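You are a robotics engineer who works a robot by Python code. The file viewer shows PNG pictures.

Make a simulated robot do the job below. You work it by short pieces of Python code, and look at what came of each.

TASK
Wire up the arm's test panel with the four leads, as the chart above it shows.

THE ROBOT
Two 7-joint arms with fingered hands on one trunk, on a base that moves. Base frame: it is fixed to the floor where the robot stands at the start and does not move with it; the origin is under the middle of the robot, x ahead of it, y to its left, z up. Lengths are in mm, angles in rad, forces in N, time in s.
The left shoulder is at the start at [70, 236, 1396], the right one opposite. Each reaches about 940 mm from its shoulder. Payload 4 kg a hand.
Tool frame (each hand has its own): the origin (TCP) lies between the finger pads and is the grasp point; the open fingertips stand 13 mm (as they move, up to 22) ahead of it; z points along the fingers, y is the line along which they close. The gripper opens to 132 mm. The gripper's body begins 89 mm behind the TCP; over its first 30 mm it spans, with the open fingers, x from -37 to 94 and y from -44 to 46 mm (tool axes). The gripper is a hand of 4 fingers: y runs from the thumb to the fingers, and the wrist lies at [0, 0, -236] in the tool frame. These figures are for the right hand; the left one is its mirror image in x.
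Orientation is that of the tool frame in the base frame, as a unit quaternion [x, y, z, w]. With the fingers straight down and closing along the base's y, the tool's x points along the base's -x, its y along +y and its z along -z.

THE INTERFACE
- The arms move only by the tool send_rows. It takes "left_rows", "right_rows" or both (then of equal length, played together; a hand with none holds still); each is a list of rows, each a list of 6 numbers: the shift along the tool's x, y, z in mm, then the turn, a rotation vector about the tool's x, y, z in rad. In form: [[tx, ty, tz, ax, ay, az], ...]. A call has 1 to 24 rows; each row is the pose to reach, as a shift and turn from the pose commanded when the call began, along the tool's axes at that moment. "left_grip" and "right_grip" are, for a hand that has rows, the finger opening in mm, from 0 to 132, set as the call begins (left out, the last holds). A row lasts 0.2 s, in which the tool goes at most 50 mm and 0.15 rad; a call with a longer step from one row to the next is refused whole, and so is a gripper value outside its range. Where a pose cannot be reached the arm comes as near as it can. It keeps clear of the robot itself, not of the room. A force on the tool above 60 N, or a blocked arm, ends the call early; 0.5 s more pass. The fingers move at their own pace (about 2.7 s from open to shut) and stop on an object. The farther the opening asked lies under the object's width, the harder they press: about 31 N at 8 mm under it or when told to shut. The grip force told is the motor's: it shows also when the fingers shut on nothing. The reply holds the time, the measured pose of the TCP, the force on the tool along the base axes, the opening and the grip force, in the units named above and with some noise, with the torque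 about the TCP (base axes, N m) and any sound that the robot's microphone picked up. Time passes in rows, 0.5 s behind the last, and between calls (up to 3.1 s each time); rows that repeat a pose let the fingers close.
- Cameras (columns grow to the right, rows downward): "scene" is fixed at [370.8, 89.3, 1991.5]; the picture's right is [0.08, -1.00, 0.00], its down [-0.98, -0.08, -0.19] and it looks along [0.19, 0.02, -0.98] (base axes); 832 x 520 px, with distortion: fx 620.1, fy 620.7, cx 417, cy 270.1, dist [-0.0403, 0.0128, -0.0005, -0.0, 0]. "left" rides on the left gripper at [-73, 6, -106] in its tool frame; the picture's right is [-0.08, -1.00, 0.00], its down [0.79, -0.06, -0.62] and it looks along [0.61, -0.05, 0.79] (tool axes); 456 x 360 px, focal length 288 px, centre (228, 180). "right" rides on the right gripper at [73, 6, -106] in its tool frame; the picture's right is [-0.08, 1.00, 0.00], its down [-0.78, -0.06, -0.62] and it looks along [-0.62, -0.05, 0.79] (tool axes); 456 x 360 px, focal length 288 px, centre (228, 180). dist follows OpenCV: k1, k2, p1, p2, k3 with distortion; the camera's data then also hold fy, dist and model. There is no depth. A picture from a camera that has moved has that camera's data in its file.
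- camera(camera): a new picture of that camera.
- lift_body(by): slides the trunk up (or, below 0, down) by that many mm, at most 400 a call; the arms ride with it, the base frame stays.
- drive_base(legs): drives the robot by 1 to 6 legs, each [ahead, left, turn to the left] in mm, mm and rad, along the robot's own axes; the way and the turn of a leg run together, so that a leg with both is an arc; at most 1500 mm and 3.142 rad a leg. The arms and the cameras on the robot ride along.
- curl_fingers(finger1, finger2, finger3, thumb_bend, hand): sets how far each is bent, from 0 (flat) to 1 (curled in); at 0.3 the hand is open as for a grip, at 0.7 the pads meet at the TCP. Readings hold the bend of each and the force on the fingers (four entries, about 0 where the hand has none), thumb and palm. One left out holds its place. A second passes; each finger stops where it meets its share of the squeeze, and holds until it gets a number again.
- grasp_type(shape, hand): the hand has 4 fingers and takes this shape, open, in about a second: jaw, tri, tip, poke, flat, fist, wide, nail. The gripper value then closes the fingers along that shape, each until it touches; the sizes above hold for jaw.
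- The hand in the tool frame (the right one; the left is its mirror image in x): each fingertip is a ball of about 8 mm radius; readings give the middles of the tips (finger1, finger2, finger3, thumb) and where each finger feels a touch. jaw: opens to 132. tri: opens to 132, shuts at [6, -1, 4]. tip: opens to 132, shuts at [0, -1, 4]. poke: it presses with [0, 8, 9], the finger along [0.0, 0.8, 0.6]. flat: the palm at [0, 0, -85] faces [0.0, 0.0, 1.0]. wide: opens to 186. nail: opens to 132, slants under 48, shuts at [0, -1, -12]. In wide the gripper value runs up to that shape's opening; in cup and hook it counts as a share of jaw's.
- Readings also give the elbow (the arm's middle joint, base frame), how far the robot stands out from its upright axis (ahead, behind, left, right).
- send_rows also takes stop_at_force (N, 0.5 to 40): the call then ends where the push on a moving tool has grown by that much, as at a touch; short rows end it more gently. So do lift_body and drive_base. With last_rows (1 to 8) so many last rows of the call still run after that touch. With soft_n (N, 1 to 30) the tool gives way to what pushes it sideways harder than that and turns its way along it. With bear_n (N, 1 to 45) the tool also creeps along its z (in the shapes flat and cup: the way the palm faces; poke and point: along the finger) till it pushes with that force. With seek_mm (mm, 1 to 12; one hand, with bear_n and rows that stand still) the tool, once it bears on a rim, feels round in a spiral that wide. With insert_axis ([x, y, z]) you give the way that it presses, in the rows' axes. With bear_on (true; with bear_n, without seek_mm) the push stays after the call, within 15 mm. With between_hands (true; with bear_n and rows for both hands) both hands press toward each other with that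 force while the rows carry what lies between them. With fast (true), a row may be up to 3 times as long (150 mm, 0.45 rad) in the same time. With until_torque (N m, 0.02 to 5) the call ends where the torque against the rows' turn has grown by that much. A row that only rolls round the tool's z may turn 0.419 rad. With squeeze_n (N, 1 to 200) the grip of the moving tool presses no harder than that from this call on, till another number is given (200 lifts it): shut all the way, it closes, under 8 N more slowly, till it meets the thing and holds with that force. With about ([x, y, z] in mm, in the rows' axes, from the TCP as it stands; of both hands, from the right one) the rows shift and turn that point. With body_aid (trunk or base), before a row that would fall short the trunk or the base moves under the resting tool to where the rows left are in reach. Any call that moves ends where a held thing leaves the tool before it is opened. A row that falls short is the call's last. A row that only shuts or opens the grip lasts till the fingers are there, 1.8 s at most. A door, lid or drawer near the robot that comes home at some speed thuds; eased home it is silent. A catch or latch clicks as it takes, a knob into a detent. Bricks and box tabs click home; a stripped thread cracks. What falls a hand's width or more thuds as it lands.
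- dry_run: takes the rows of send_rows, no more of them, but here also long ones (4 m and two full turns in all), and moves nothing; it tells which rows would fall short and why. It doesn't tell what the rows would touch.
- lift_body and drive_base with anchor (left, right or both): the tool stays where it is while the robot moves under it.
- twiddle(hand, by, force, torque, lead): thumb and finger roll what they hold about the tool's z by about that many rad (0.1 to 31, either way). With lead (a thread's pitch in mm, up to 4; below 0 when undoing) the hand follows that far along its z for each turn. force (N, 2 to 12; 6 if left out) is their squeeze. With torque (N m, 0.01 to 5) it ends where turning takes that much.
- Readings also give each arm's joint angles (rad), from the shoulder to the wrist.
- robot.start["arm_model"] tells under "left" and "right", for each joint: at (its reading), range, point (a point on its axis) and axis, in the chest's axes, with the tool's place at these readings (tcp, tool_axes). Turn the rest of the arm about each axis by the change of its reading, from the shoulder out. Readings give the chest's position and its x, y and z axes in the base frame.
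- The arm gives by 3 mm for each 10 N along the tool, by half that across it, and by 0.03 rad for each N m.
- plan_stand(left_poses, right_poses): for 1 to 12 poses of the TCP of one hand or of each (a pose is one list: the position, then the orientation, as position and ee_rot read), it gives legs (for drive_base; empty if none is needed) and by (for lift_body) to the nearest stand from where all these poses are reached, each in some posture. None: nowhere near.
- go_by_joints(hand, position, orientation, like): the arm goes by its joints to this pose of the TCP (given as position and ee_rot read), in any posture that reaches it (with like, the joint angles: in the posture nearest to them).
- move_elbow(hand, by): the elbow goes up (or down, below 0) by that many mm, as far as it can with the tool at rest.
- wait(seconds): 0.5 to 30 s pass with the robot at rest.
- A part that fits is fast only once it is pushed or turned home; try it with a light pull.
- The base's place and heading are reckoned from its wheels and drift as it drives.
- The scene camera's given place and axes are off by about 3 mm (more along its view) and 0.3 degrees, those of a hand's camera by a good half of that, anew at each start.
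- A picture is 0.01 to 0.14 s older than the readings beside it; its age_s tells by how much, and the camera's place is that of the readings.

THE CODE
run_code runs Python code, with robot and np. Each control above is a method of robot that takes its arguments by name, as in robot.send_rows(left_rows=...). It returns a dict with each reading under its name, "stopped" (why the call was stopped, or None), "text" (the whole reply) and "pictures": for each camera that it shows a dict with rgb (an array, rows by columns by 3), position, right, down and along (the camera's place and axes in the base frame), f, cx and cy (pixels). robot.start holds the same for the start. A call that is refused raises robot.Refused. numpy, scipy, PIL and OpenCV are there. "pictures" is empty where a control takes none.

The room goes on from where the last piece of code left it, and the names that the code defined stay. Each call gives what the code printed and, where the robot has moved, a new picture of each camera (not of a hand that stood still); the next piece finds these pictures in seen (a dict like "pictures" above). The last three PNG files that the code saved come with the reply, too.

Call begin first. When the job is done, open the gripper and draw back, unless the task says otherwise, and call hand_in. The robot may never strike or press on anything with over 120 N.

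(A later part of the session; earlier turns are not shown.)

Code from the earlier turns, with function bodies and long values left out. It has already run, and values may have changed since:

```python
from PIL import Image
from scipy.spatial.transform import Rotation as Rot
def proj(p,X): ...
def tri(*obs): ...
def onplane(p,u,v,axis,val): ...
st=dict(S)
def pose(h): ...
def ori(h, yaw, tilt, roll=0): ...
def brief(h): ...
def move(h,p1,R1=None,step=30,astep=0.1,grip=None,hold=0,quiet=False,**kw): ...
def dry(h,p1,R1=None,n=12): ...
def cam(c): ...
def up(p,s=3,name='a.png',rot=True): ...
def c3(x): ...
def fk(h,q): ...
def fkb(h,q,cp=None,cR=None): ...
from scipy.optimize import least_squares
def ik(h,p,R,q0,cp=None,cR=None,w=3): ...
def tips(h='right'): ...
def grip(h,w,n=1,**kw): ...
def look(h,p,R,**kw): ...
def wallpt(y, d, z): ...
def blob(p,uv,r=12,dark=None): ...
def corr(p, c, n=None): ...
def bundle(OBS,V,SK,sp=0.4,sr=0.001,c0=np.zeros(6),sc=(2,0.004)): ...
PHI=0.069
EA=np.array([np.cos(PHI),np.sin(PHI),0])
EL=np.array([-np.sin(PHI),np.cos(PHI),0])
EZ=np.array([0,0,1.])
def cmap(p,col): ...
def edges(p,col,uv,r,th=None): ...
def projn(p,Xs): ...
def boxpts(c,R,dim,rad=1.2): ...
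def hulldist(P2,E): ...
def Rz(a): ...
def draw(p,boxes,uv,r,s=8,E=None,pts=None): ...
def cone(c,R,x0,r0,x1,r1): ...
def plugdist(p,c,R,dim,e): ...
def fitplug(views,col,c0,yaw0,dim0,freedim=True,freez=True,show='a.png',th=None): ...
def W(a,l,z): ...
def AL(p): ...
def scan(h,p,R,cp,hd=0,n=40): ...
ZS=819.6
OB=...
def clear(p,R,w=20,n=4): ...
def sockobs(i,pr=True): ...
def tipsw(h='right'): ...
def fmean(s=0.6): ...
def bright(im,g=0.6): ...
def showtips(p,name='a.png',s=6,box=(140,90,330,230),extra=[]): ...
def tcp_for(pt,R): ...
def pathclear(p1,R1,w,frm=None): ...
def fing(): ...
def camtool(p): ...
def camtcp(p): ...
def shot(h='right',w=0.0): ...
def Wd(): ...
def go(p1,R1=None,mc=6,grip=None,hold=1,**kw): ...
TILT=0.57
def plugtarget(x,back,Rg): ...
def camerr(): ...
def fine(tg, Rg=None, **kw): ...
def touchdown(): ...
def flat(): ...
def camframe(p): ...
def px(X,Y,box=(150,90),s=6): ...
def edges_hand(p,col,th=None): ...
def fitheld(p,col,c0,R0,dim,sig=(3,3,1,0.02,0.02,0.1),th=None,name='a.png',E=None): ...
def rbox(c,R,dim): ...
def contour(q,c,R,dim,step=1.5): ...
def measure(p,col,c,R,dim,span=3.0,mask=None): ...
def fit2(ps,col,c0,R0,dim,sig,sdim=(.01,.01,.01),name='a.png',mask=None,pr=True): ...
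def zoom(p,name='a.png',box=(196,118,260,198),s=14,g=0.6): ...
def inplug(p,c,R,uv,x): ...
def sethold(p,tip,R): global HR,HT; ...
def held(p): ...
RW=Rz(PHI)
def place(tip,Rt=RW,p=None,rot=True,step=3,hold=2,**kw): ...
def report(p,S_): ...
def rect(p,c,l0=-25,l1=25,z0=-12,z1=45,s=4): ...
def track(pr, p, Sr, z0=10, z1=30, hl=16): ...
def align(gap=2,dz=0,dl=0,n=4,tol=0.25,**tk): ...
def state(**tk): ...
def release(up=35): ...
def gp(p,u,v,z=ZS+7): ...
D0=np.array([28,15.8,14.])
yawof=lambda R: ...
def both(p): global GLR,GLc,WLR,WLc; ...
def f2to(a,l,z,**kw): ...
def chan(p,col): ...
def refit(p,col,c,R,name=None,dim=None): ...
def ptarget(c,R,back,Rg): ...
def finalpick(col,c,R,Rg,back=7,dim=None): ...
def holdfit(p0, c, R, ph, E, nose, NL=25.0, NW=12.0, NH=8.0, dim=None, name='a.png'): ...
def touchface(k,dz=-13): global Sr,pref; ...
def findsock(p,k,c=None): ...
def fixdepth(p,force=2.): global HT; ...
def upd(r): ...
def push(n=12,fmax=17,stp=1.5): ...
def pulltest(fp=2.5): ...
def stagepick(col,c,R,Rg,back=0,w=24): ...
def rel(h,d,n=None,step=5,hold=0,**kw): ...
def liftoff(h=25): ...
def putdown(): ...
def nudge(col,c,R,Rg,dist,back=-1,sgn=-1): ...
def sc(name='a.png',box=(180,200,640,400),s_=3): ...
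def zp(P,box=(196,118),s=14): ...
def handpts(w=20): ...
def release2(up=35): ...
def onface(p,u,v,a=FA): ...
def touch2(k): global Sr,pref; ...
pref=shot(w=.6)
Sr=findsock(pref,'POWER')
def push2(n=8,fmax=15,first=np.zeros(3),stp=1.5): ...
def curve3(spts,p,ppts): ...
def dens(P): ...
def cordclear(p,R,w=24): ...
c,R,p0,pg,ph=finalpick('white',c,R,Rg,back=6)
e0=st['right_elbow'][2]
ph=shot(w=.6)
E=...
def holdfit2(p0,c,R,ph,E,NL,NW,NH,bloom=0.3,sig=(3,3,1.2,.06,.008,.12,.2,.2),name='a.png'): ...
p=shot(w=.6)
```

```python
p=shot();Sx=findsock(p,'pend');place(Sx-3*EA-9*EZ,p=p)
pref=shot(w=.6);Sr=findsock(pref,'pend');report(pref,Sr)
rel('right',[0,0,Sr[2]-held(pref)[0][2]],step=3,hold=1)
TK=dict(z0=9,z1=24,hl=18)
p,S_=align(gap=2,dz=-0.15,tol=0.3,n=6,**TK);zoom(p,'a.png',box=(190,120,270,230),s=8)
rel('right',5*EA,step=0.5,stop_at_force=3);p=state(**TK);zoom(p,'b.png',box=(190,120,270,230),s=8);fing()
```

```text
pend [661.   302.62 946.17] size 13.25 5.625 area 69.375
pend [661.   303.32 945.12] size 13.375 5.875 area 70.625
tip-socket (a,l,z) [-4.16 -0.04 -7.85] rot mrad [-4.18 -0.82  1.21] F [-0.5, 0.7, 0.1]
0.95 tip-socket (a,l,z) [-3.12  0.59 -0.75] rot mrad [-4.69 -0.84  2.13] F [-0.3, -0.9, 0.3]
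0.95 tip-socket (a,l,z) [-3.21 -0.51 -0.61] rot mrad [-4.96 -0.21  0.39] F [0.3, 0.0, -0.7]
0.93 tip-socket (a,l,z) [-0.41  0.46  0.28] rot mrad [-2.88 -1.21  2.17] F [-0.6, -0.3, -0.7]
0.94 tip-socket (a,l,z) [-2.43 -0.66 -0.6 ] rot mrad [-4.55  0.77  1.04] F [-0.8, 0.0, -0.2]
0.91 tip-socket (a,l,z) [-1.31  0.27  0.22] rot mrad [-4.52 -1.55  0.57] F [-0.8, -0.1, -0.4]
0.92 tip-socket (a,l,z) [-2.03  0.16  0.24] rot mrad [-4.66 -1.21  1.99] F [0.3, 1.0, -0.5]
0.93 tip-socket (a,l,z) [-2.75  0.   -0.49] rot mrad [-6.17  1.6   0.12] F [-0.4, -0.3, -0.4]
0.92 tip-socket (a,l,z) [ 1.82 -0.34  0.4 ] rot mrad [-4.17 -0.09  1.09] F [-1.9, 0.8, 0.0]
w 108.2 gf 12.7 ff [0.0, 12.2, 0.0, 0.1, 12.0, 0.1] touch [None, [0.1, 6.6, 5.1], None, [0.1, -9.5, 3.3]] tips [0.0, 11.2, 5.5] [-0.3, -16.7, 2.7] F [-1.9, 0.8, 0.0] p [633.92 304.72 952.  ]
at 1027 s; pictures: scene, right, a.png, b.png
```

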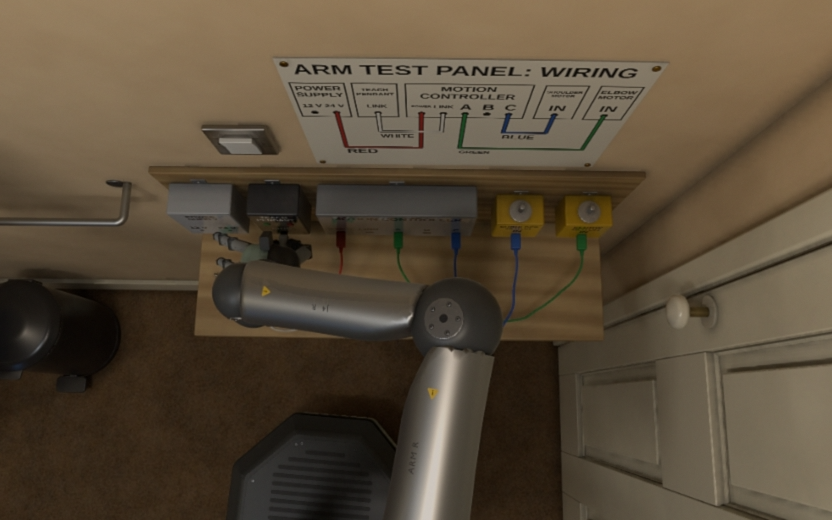

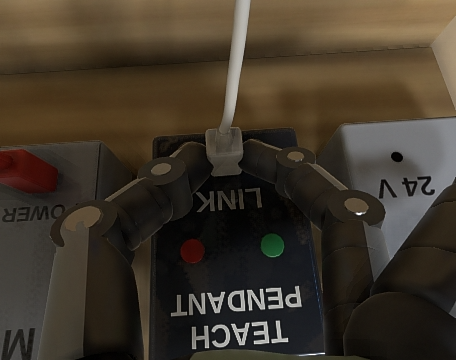

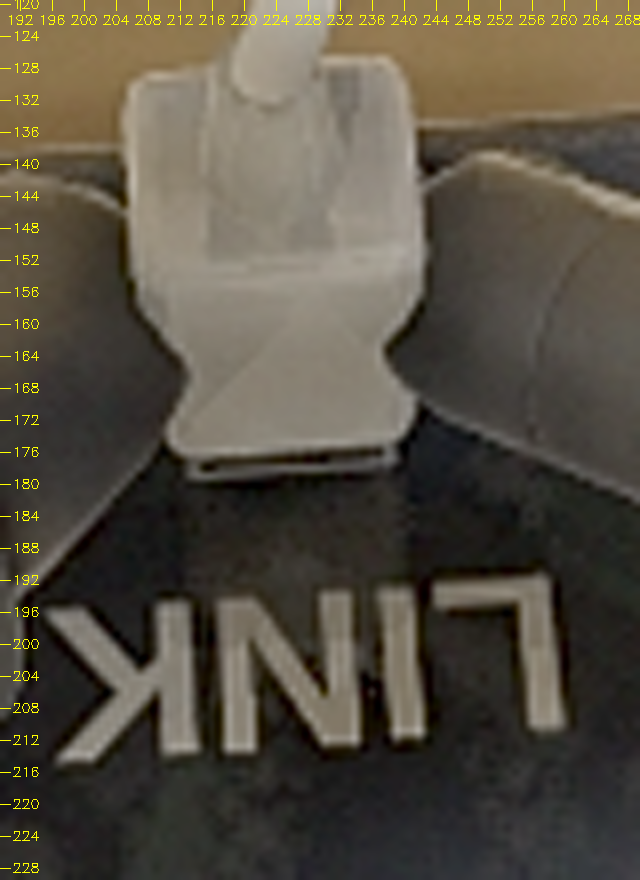

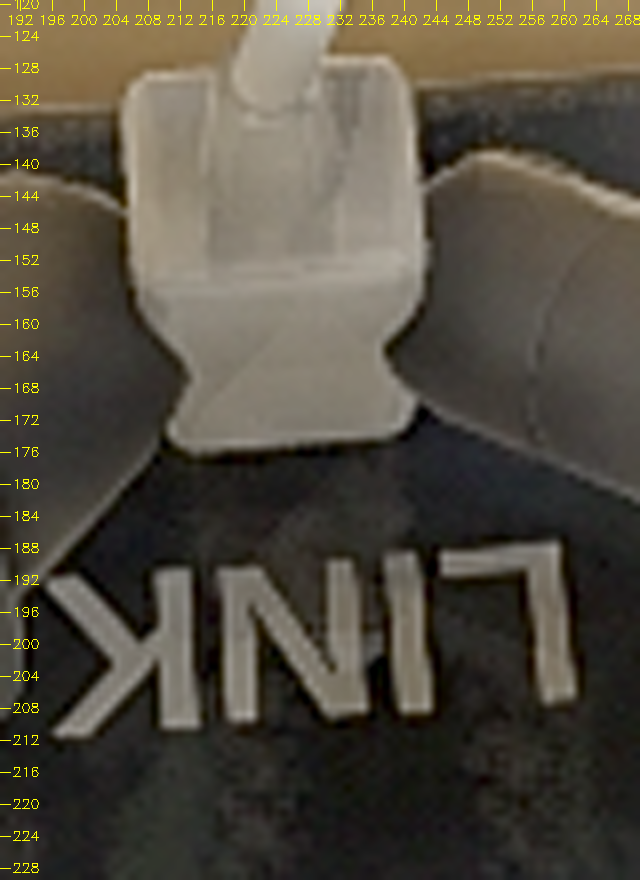

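```python
push2(n=9,first=-0.3*EZ)
```

```text
0.91 tip-socket (a,l,z) [ 3.51 -0.23  0.68] rot mrad [-2.9   1.67  1.16] F [-2.9, -1.3, 0.2]
   gap 10.9 [0.0, 0.01, 0.01] [0.0, 12.3, 0.0, 0.0, 12.0, 0.0] [635.46 303.81 954.5 ]
0.91 tip-socket (a,l,z) [ 3.79 -0.11  0.27] rot mrad [-2.99  2.13  1.72] F [-5.3, -0.7, -0.5]
   gap 10.9 [0.03, 0.04, 0.01] [0.0, 12.3, 0.1, 0.0, 12.4, 0.0] [635.87 303.98 954.1 ]
0.89 tip-socket (a,l,z) [4.84 0.04 0.89] rot mrad [-5.26  0.91  0.45] F [-5.7, -0.3, 1.0]
   gap 10.9 [-0.01, 0.01, 0.01] [0.0, 12.4, 0.0, 0.0, 12.6, 0.0] [636.71 306.03 954.5 ]
0.88 tip-socket (a,l,z) [5.83 0.29 0.88] rot mrad [-2.89  2.85  2.93] F [-6.7, -1.4, 0.0]
   gap 10.9 [-0.01, 0.06, 0.0] [0.0, 12.3, 0.0, 0.1, 13.0, 0.0] [637.78 305.55 954.7 ]
0.88 tip-socket (a,l,z) [5.77 0.39 0.71] rot mrad [-5.52  3.39  2.53] F [-8.9, -1.9, 0.6]
   gap 10.9 [0.0, 0.04, -0.08] [0.1, 12.5, 0.1, 0.0, 13.4, 0.1] [637.83 304.75 952.2 ]
0.87 tip-socket (a,l,z) [6.44 0.67 0.88] rot mrad [-4.15  5.28  2.85] F [-10.9, -1.6, 2.0]
   gap 10.9 [0.01, 0.06, -0.04] [0.0, 12.8, 0.0, 0.0, 14.3, 0.1] [640.05 306.5  953.2 ]
  >> heard: snap
0.9 tip-socket (a,l,z) [8.84 0.4  0.72] rot mrad [-2.45  1.74  3.73] F [-8.2, -1.3, 1.2]
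   gap 10.9 [0.01, 0.05, 0.0] [0.0, 13.5, 0.1, 0.0, 13.5, 0.0] [641.56 305.09 953.2 ]
0.9 tip-socket (a,l,z) [10.04  0.35  0.86] rot mrad [-0.98  5.68  4.35] F [-9.4, -0.1, 0.3]
   gap 10.9 [-0.02, 0.05, 0.0] [0.1, 13.4, 0.0, 0.0, 13.3, 0.1] [641.36 305.11 953.7 ]
0.89 tip-socket (a,l,z) [11.49  0.38  0.57] rot mrad [-4.09  4.56  3.99] F [-10.8, 0.0, 0.2]
   gap 10.9 [0.0, 0.05, -0.04] [0.0, 13.5, 0.1, 0.0, 13.5, 0.0] [643.34 306.17 953.7 ]
at 1038 s; pictures: scene, right, b.png
```

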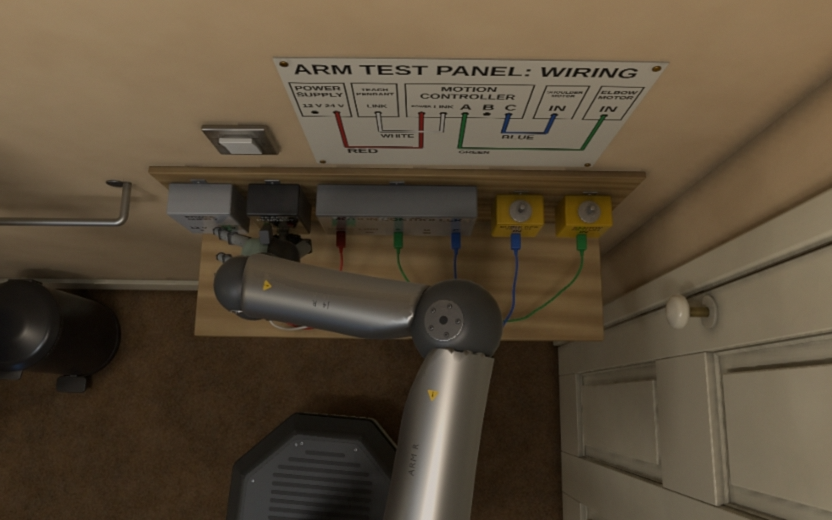

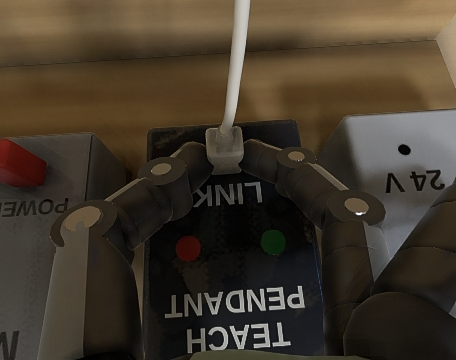

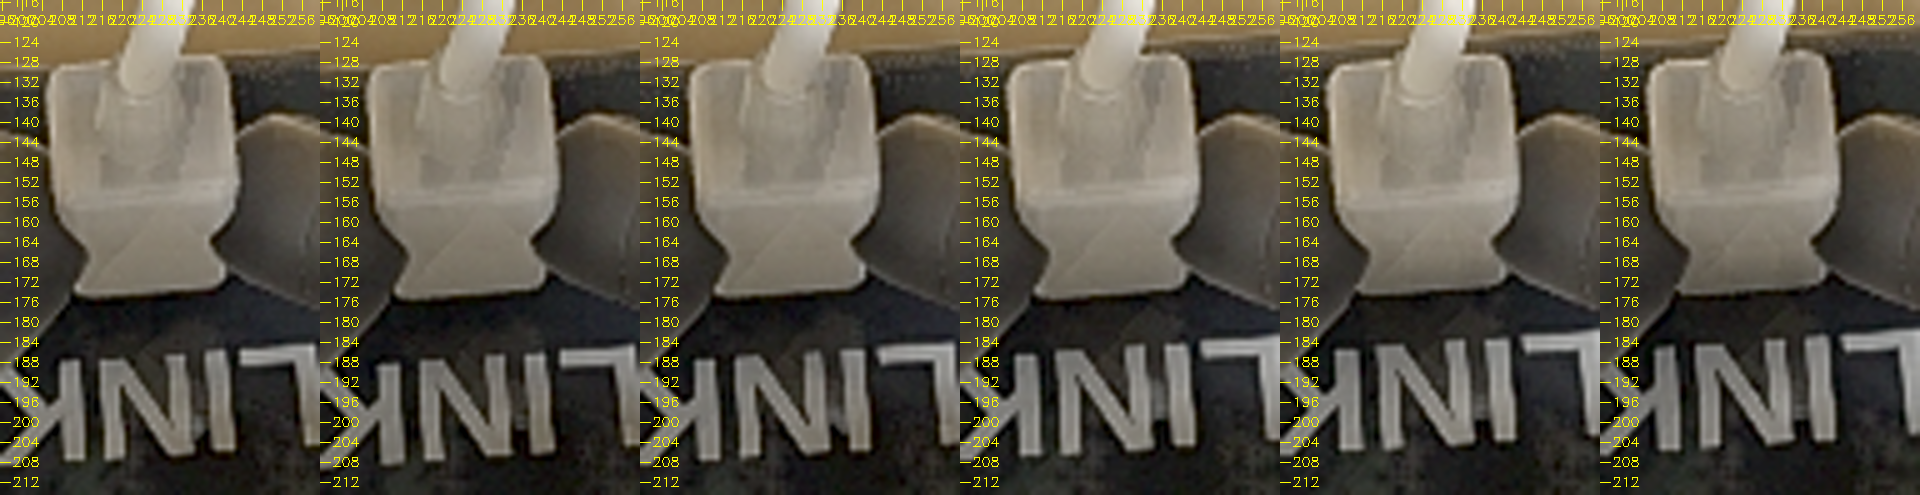

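```python
pulltest();release2()
OB['p_pend']=([622,294,938],[661,314,953])
p=shot(w=.5);up(p,2,'b.png',False)
go(W(585,304,1030),ori('right',PHI+0.0,TILT),step=12)
upd(robot.grasp_type(shape='tip',hand='right'));grip('right',26,2);grip('right',26,2)
go(W(545,60,1040),ori('right',PHI-0.2,TILT),step=25)
go(W(540,-60,1040),ori('right',PHI+0.1,TILT),step=25,hold=1)
s=sc(box=(120,200,580,400))
```

```text
0.9 tip-socket (a,l,z) [10.95  0.26  0.53] rot mrad [-3.38  3.95  1.98] F [-8.0, 0.3, 0.8]
0.89 tip-socket (a,l,z) [9.74 0.37 0.54] rot mrad [-4.36  1.83  2.46] F [-5.1, -1.0, 1.8]
0.9 tip-socket (a,l,z) [9.58 0.36 0.8 ] rot mrad [-4.34  1.21  2.11] F [-2.6, 0.0, -0.4]
0.86 tip-socket (a,l,z) [12.03  0.17 -0.18] rot mrad [-6.12 -1.4   0.56] F [-1.0, 0.2, -0.4]
0.87 tip-socket (a,l,z) [11.58  0.25 -0.58] rot mrad [-6.33 -2.26  0.71] F [2.1, 0.0, 0.5]
0.89 tip-socket (a,l,z) [ 9.39  0.26 -0.2 ] rot mrad [-4.94 -2.74  1.96] F [5.4, 1.1, -0.6]
[ 0.9  0.1 -0.7]
w 118.0 gf 0.1 ff [0.1, 0.1, 0.0, 0.1, 0.0, 0.1] touch None tips [0.2, 24.8, 4.9] [0.1, -25.2, 3.1] F [-0.6, -0.5, -0.5] p [641.93 304.67 952.9 ]
[[22.7, 103.6, -12.7], [0.2, 24.8, 4.9], [-22.9, 102.6, -12.5], [0.1, -25.2, 3.1]]
[-0.6, -0.1, 0.1]
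at [ 584.54  305.33 1030.5 ] err [-0.46  1.33  0.5 ] aerr 0.005 F [-0.3 -0.3 -0.1] gf 0.0 clr (21.4, 'sp', 'ps') J [ 2.   0.1 -2.   2.  -1.2 -0.4  1.8]
at [ 543.93   58.54 1040.6 ] err [-1.07 -1.46  0.6 ] aerr 0.009 F [ 0.  -1.2 -0.4] gf 0.0 clr (54.8, 'sp', 'ps') J [ 2.1  0.8 -2.1  2.4 -1.2 -0.4  1.6]
at [ 540.82  -59.03 1038.5 ] err [ 0.82  0.97 -1.5 ] aerr 0.011 F [0.3 0.3 0.9] gf 0.0 clr (77.7, 'sp', 'ctrl') J [ 2.1  1.5 -2.1  2.3 -1.  -0.3  0.6]
at 1061 s; pictures: scene, right, b.png, a.png
```

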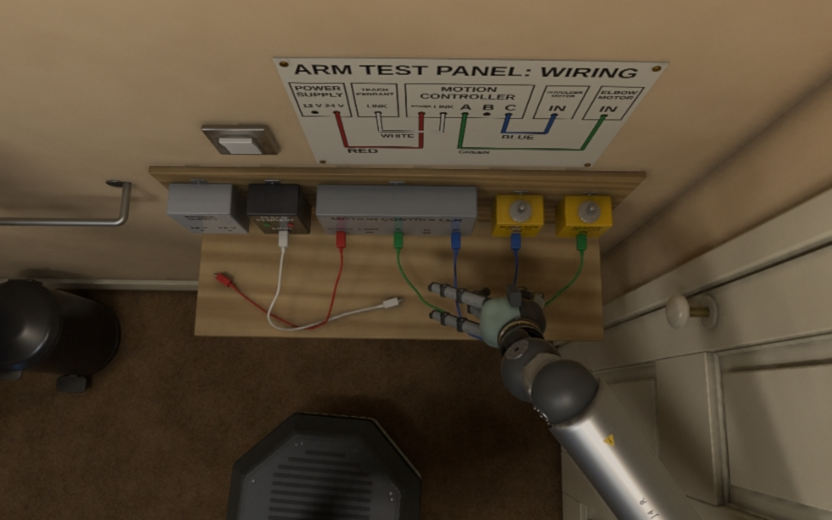

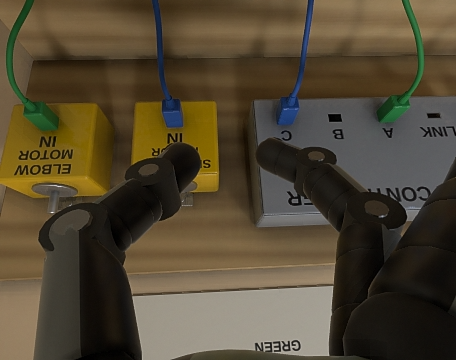

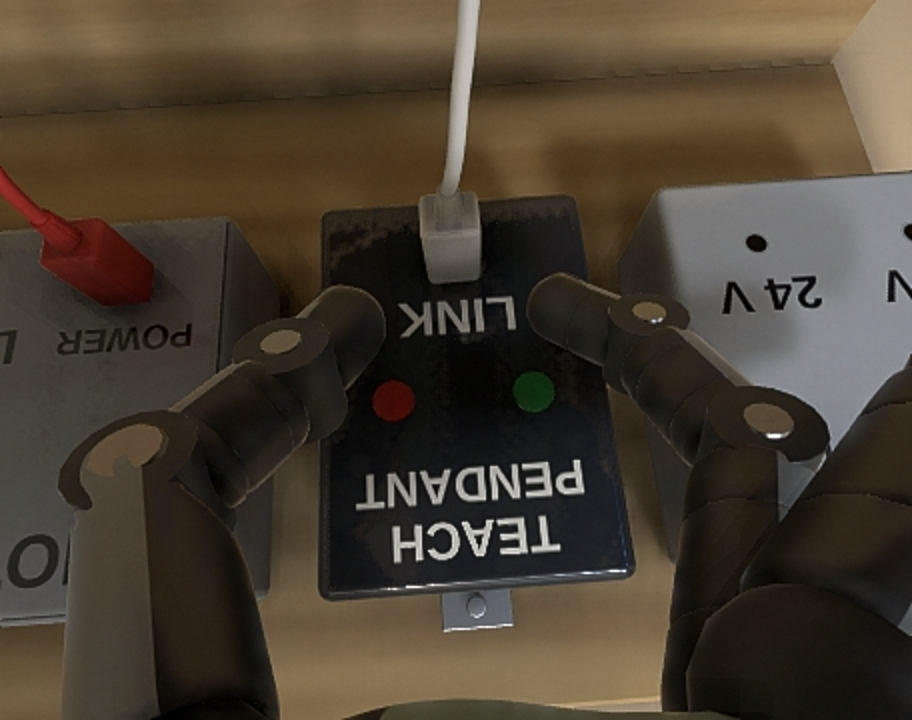

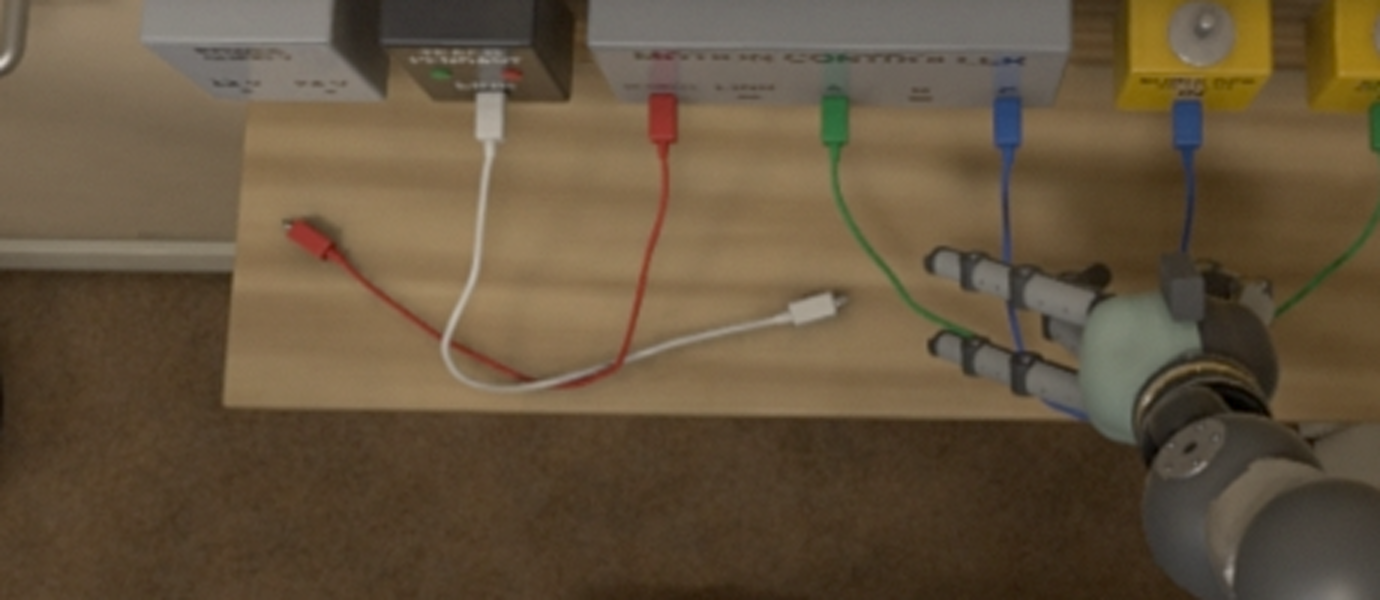

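```python
s=sc('a.png',box=(365,285,415,320),s_=20)
cs=onplane(s,120+c3(813),200+c3(308),2,830)+12*EA+3*EL;print(AL(cs))
go(W(535,110,1000),ori('right',PHI-0.6,TILT),step=25)
go(W(490,125,930),ori('right',PHI-1.0,TILT),step=12)
go(W(505,120,872),ori('right',PHI-1.1,TILT),step=10,hold=2);print(cordclear(*pose('right')))
p=shot(w=.6);up(p,3,'b.png',False)
```

```text
[554.91 118.33 830.  ]
at [ 532.39  110.56 1001.9 ] err [-2.61  0.56  1.9 ] aerr 0.01 F [ 0.4 -0.6 -0.7] gf 0.1 clr (47.4, 'sp', 'ctrl') J [ 2.1  0.3 -2.2  2.3 -1.3 -0.3  2.4]
at [491.99 125.08 927.4 ] err [ 1.99  0.08 -2.6 ] aerr 0.003 F [ 0.6 -0.3 -0.6] gf 0.1 clr (32.6, 'sp', 'p_POWER') J [ 1.9  0.  -2.3  2.1 -1.3 -0.2  2.9]
at [504.53 119.3  874.  ] err [-0.47 -0.7   2.  ] aerr 0.008 F [-0.4 -0.4  0.3] gf 0.1 clr (33.4, 'sp', 'p_POWER') J [ 1.8 -0.  -2.4  1.9 -1.3 -0.2  2.9]
{'red': (12, 'spk'), 'green': (51, 'spk')}
at 1068 s; pictures: scene, right, a.png, b.png
```

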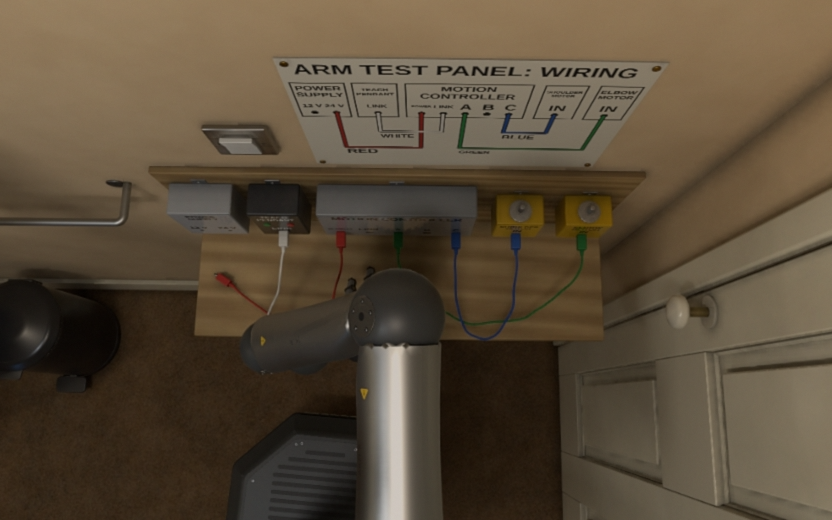

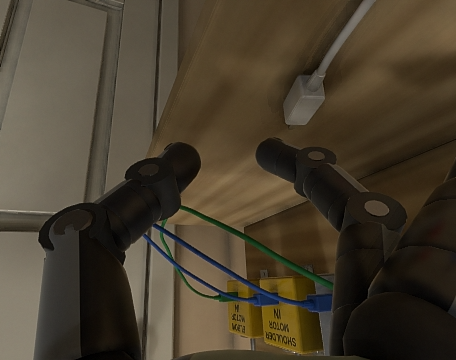

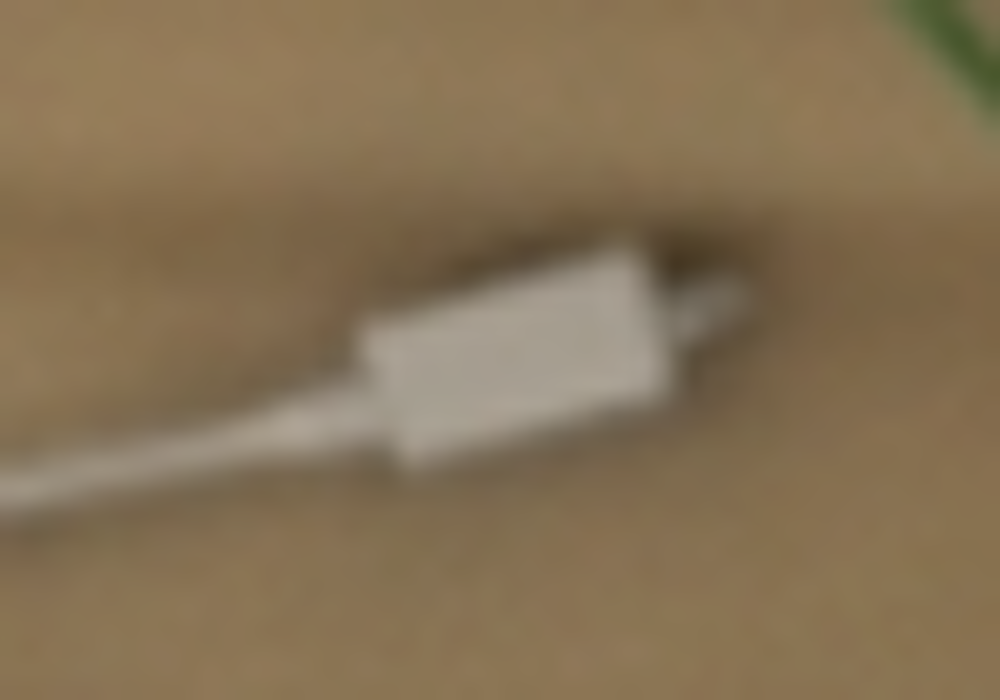

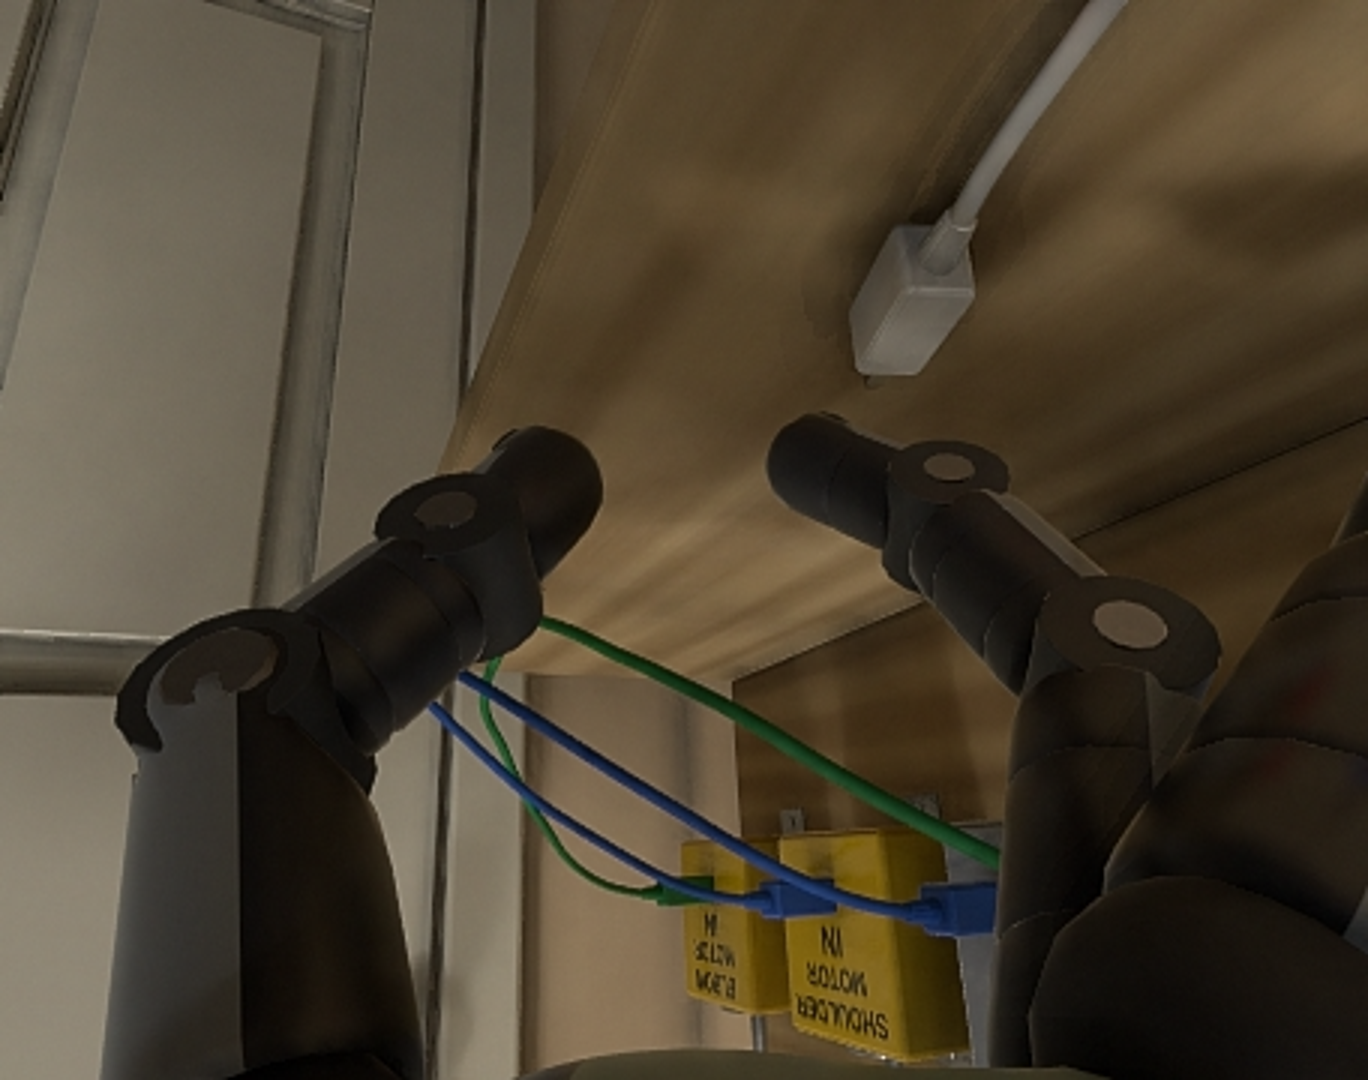

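```python
DS=np.array([28,14,15.8])
c,R=refit(p,'white',gp(p,304,100),Rz(PHI-1.3),'a.png',DS);c,R=refit(p,'white',c,R,'a.png',DS)
Rg=ori('right',PHI-1.2,TILT)
tg=ptarget(c,R,-2,Rg);print(cordclear(tg,Rg),cordclear(tg+[0,0,18],Rg))
# twist of the cord: parallel transport from the pendant to the plug
P=np.array([(633,304,945),(612,304,942),(590,308,932),(550,318,902),(525,333,868),(507,322,840),(500,285,825),(515,230,822),(535,170,823),(548,135,826)],float)
T=np.diff(P,axis=0);T/=np.linalg.norm(T,axis=1)[:,None];u=np.array([0,0,1.]);t0=np.array([-1.,0,0])
for t in T:
    ax=np.cross(t0,t);u=Rot.from_rotvec(ax/np.linalg.norm(ax)*np.arccos(t0@t)).apply(u);t0=t
print('untwisted top of plug points to (a,l,z)',u)
```

```text
white [555.54 116.42 826.92] yaw -1.304
white [555.54 116.42 826.92] yaw -1.304
{'red': (3, 'body'), 'green': (46, 'spk3')} {'red': (6, 'spk3'), 'green': (40, 'spk2')}
untwisted top of plug points to (a,l,z) [-0.9  -0.31  0.32]
at 1068 s; pictures: a.png
```

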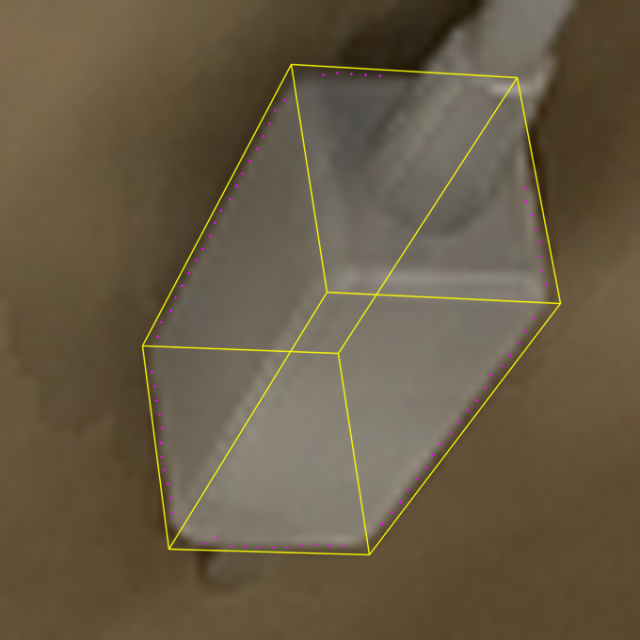

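```python
Rg=ori('right',PHI-1.22,TILT)
go(W(520,112,858),Rg,step=8)
go(ptarget(c,R,0,Rg)+[0,0,20],Rg,step=8,hold=2,grip=24)
p=shot(w=.6);c,R=refit(p,'white',c,R,'a.png',DS)
fine(ptarget(c,R,0,Rg)+[0,0,16]);fine(ptarget(c,R,0,Rg)+[0,0,3],stop_at_force=3)
touchdown();grip('right',0,squeeze_n=200);fing();rel('right',[0,0,8],step=4);flat();fing()
p=shot();zoom(p,'b.png',box=(170,90,300,200),s=5,g=0.8)
go(W(528,78,843),ori('right',PHI-1.1,TILT),step=5,hold=1,stop_at_force=4);fing();print(cordclear(*pose('right')))
s=sc('c.png',box=(120,200,580,400))
```

```text
at [519.87 110.72 856.9 ] err [-0.13 -1.28 -1.1 ] aerr 0.008 F [-0.4  0.4  0. ] gf 0.0 clr (35.2, 'spk', 'shelf') J [ 1.7 -0.  -2.4  1.8 -1.3 -0.2  2.9]
at [555.66 119.47 857.  ] err [0.19 0.55 1.4 ] aerr 0.002 F [-0.7  0.2  0.5] gf 0.1 clr (24.3, 'spk', 'ctrl') J [ 1.7 -0.  -2.4  1.7 -1.3 -0.1  2.8]
white [553.86 118.73 826.91] yaw -1.29
  >> stopped in row 13 (right hand): the force on the tool changed by as much as was asked; the commanded pose now lies on the row's line, as far along as the tool got
w 23.6 gf 0.2 ff [0.0, 0.0, 0.0, 0.0, 1.3, 0.0] touch [None, None, None, [5.9, -22.8, 14.4]] tips [0.3, 19.5, 5.7] [0.2, -21.2, 2.2] F [0.9, -0.1, 1.7] p [554.12 121.79 835.6 ]
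w 10.7 gf 17.3 ff [1.0, 13.7, 0.0, 0.0, 14.1, 0.1] touch [[27.5, 94.2, 1.1], [-0.6, 6.3, 4.2], None, [-0.1, -7.9, 2.9]] tips [0.3, 11.1, 5.2] [0.2, -15.0, 3.4] F [0.1, 0.6, 1.1] p [554.13 121.99 835.3 ]
[23.1, 103.5, -13.3] [-22.8, 98.5, -9.5]
w 106.8 gf 12.8 ff [0.0, 12.8, 0.0, 0.1, 12.9, 0.0] touch [None, [-0.4, 6.2, 4.1], None, [0.1, -8.1, 3.3]] tips [0.3, 11.1, 5.2] [0.2, -15.0, 3.4] F [-0.5, -0.5, 0.0] p [553.85 120.8  842.4 ]
at [528.99  78.72 844.1 ] err [0.99 0.72 1.1 ] aerr 0.008 F [-0.3  0.  -0.7] gf 12.6 clr (19.8, 'spk', 'shelf') J [ 1.7  0.1 -2.4  1.8 -1.3 -0.3  2.8]
w 106.8 gf 12.6 ff [0.0, 12.7, 0.0, 0.0, 12.8, 0.0] touch [None, [0.4, 6.3, 4.0], None, [-0.1, -7.6, 2.4]] tips [0.3, 11.1, 5.2] [0.2, -15.0, 3.4] F [-0.3, 0.0, -0.7] p [528.99  78.72 844.1 ]
{'red': (50, 'spk3'), 'green': (21, 'spk2')}
at 1085 s; pictures: scene, right, a.png, b.png, c.png
```

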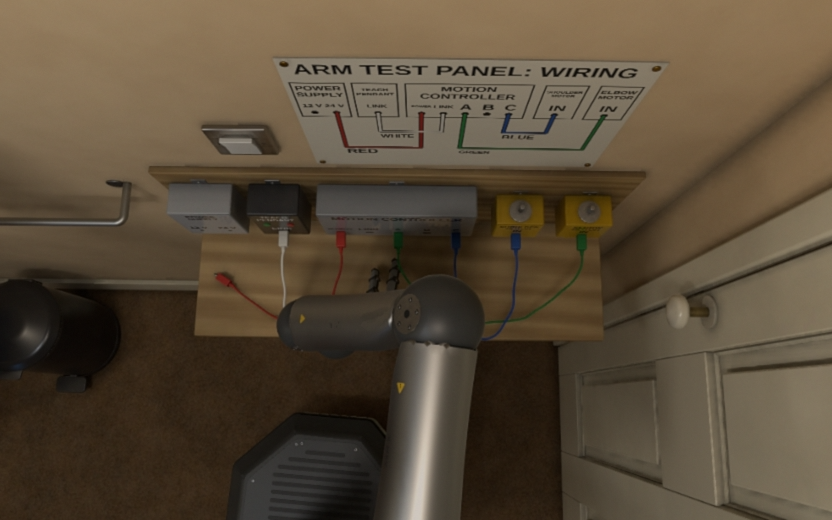

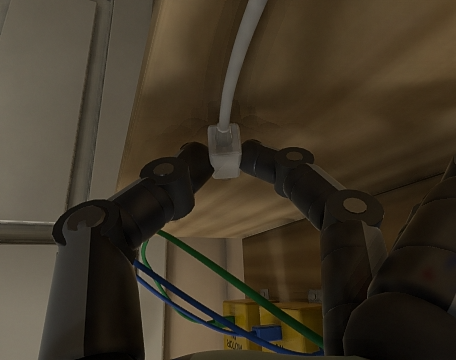

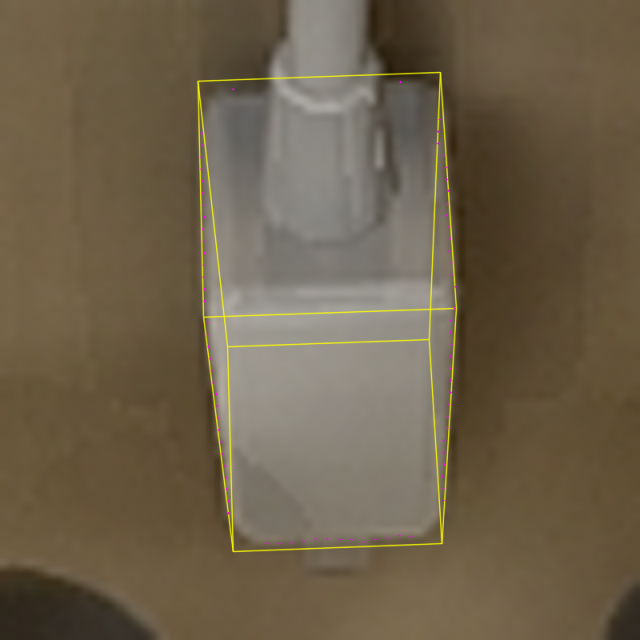

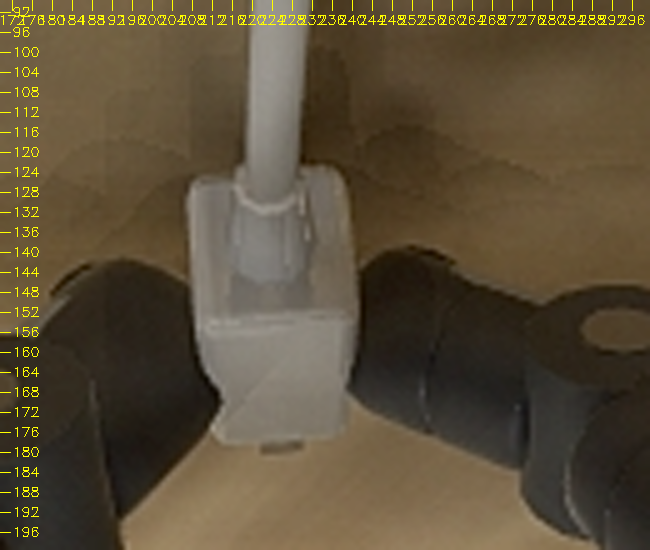

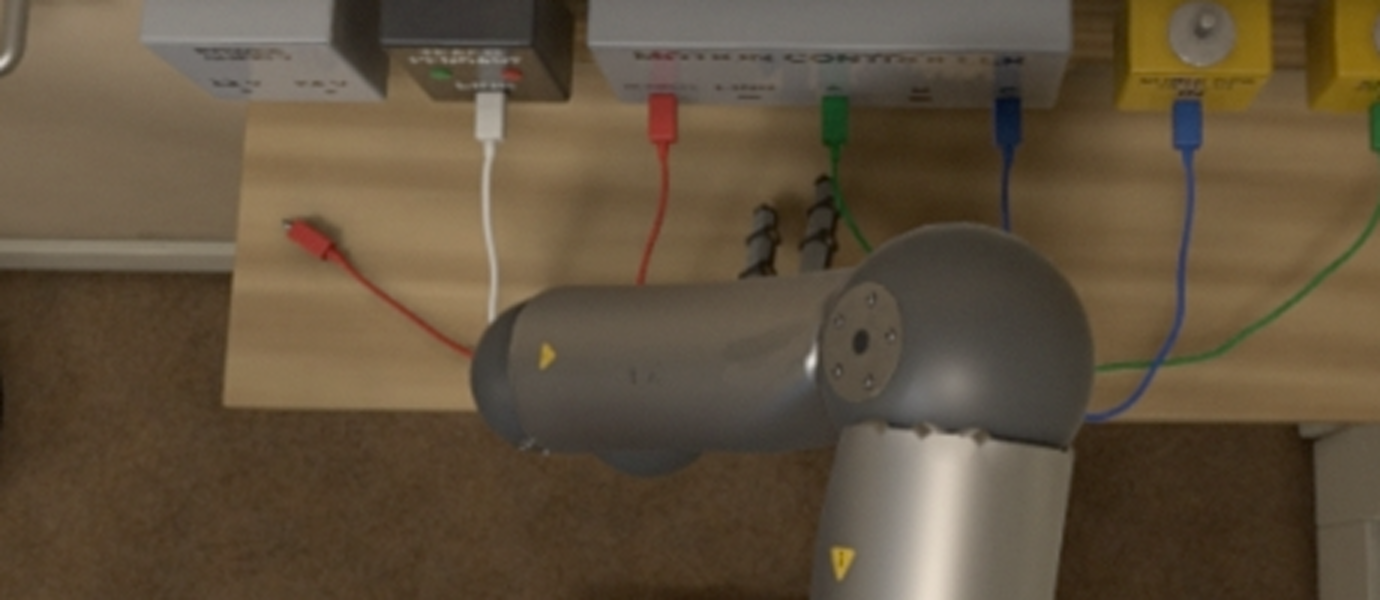

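```python
go(W(524,72,843),ori('right',PHI-1.25,TILT),step=4,hold=1,stop_at_force=4);print(cordclear(*pose('right')))
rel('right',[0,0,-12],step=0.5,stop_at_force=2.5);fmean();fing()
grip('right',28);grip('right',28,2);rel('right',[0,0,1.5],n=2,hold=2);fing()
p=shot(w=.5);c,R=refit(p,'white',gp(p,224,152),Rz(PHI-1.3),'a.png',DS);c,R=refit(p,'white',c,R,'a.png',DS)
t,Rh=p['tcp'];th=t+Rh@p['tips'][3];print('thumb rel. plug',R.T@(th-c),'height',th[2]-ZS)
zoom(p,'b.png',box=(170,90,300,200),s=6,g=0.8);
```

```text
at [522.87  72.82 842.7 ] err [-1.13  0.82 -0.3 ] aerr 0.006 F [-0.7 -0.1 -0.4] gf 12.6 clr (20.2, 'spk', 'shelf') J [ 1.7  0.1 -2.4  1.8 -1.3 -0.2  2.9]
{'red': (43, 'cam'), 'green': (11, 'spk2')}
  >> stopped in row 19 (right hand): the force on the tool changed by as much as was asked; the commanded pose now lies on the row's line, as far along as the tool got
w 106.8 gf 12.8 ff [0.1, 12.7, 0.0, 0.0, 12.8, 0.0] touch [None, [-0.1, 5.6, 3.2], None, [-0.6, -7.8, 3.2]] tips [0.3, 11.1, 5.2] [0.2, -15.0, 3.4] F [-0.4, -0.5, -0.5] p [523.92  72.15 835.5 ]
w 30.7 gf 0.1 ff [0.0, 0.0, 0.0, 0.0, 0.0, 0.0] touch None tips [0.2, 21.5, 5.2] [-0.1, -24.3, 3.5] F [-0.4, -0.4, -0.7] p [522.82  72.23 836.4 ]
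white [525.55  66.93 826.94] yaw -1.238
white [525.53  67.03 826.95] yaw -1.238
thumb rel. plug [ -4.12 -23.34   6.44] height 13.789189632443822
at 1096 s; pictures: scene, right, a.png, b.png
```

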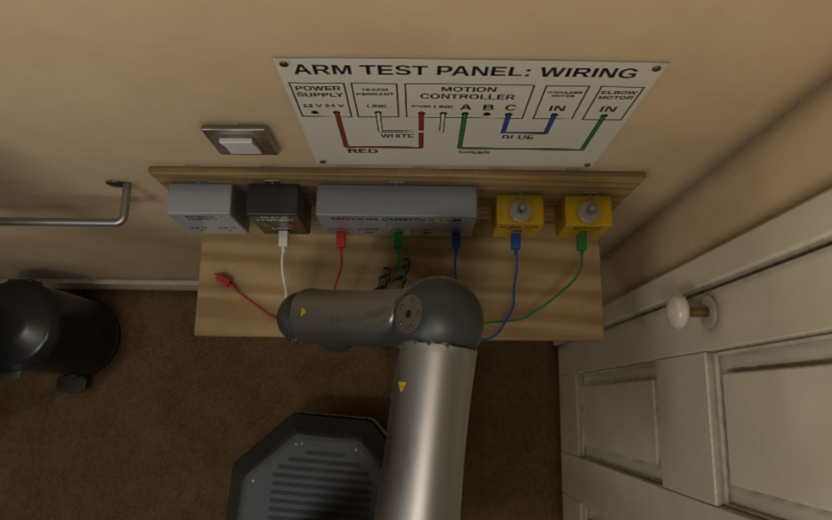

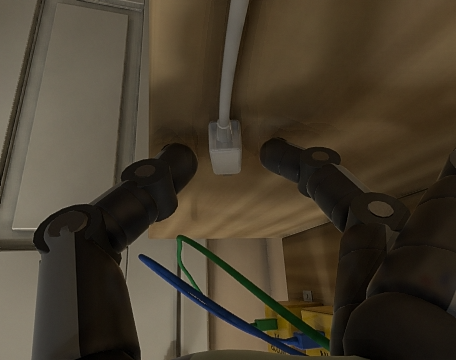

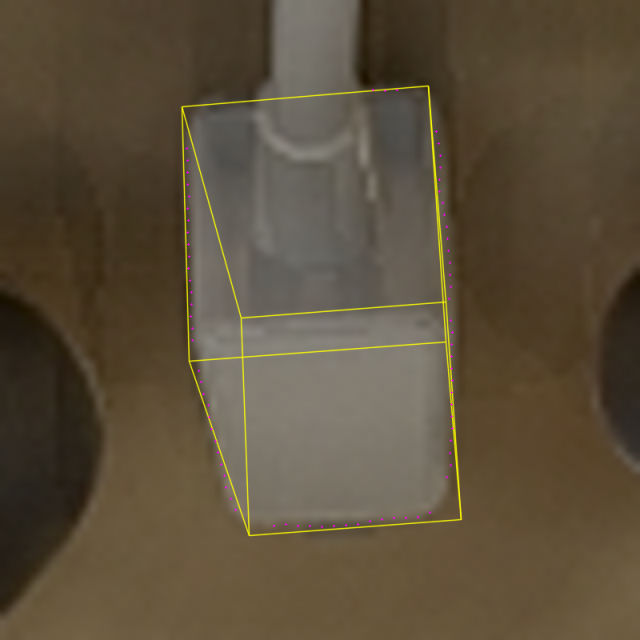

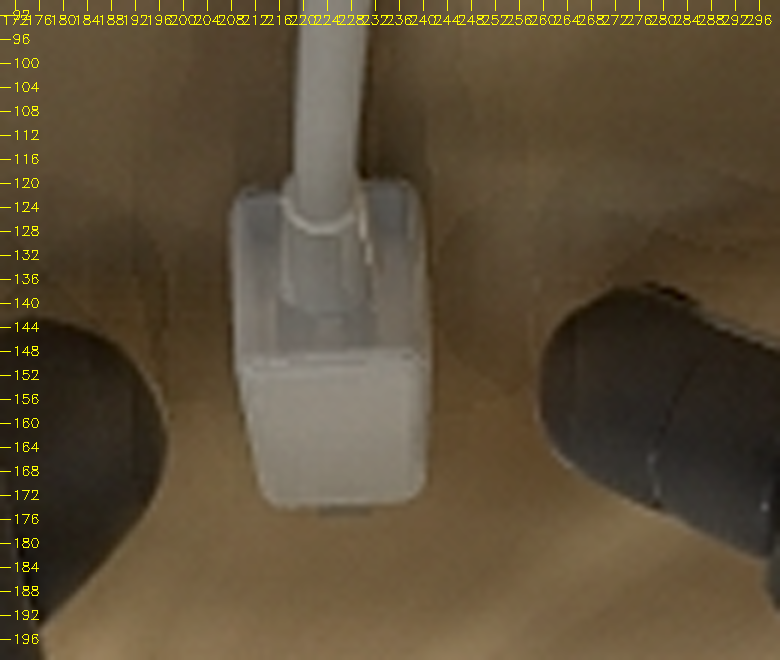

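```python
lat=R[:,1].copy();lat[2]=0;ax=R[:,0].copy()
rel('right',7.0*lat+1.5*ax-0.4*EZ,step=2);ims=[]
for dx,dz in [(2,0),(5,3.2),(5.2,2.4),(5.5,1.7),(5.3,1.1),(4,0.4)]:
    rel('right',dx*lat+dz*EZ,n=4,stop_at_force=3);p=shot();t,Rh=p['tcp'];th=t+Rh@p['tips'][3];print(R.T@(th-c),round(th[2]-ZS,1),st['right_wrist_force'])
    ims.append(zoom(p,None,box=(175,95,265,190),s=5,g=0.8))
Image.fromarray(np.vstack([np.hstack(ims[:3]),np.hstack(ims[3:])])).save('b.png')
```

```text
[ -1.83 -14.95   5.81] 13.2 [-0.4, 0.6, -0.4]
[ -2.03 -10.2    8.15] 15.5 [0.3, 0.0, 0.5]
[-2.58 -5.27 11.23] 18.6 [0.6, 0.0, -0.4]
[-1.14  1.76 12.5 ] 19.8 [-0.3, -1.1, 1.0]
[-2.93  7.17 14.75] 22.1 [0.5, -0.8, 0.8]
[-2.21 10.71 14.88] 22.2 [0.5, 0.3, 2.3]
at 1104 s; pictures: scene, right, b.png
```

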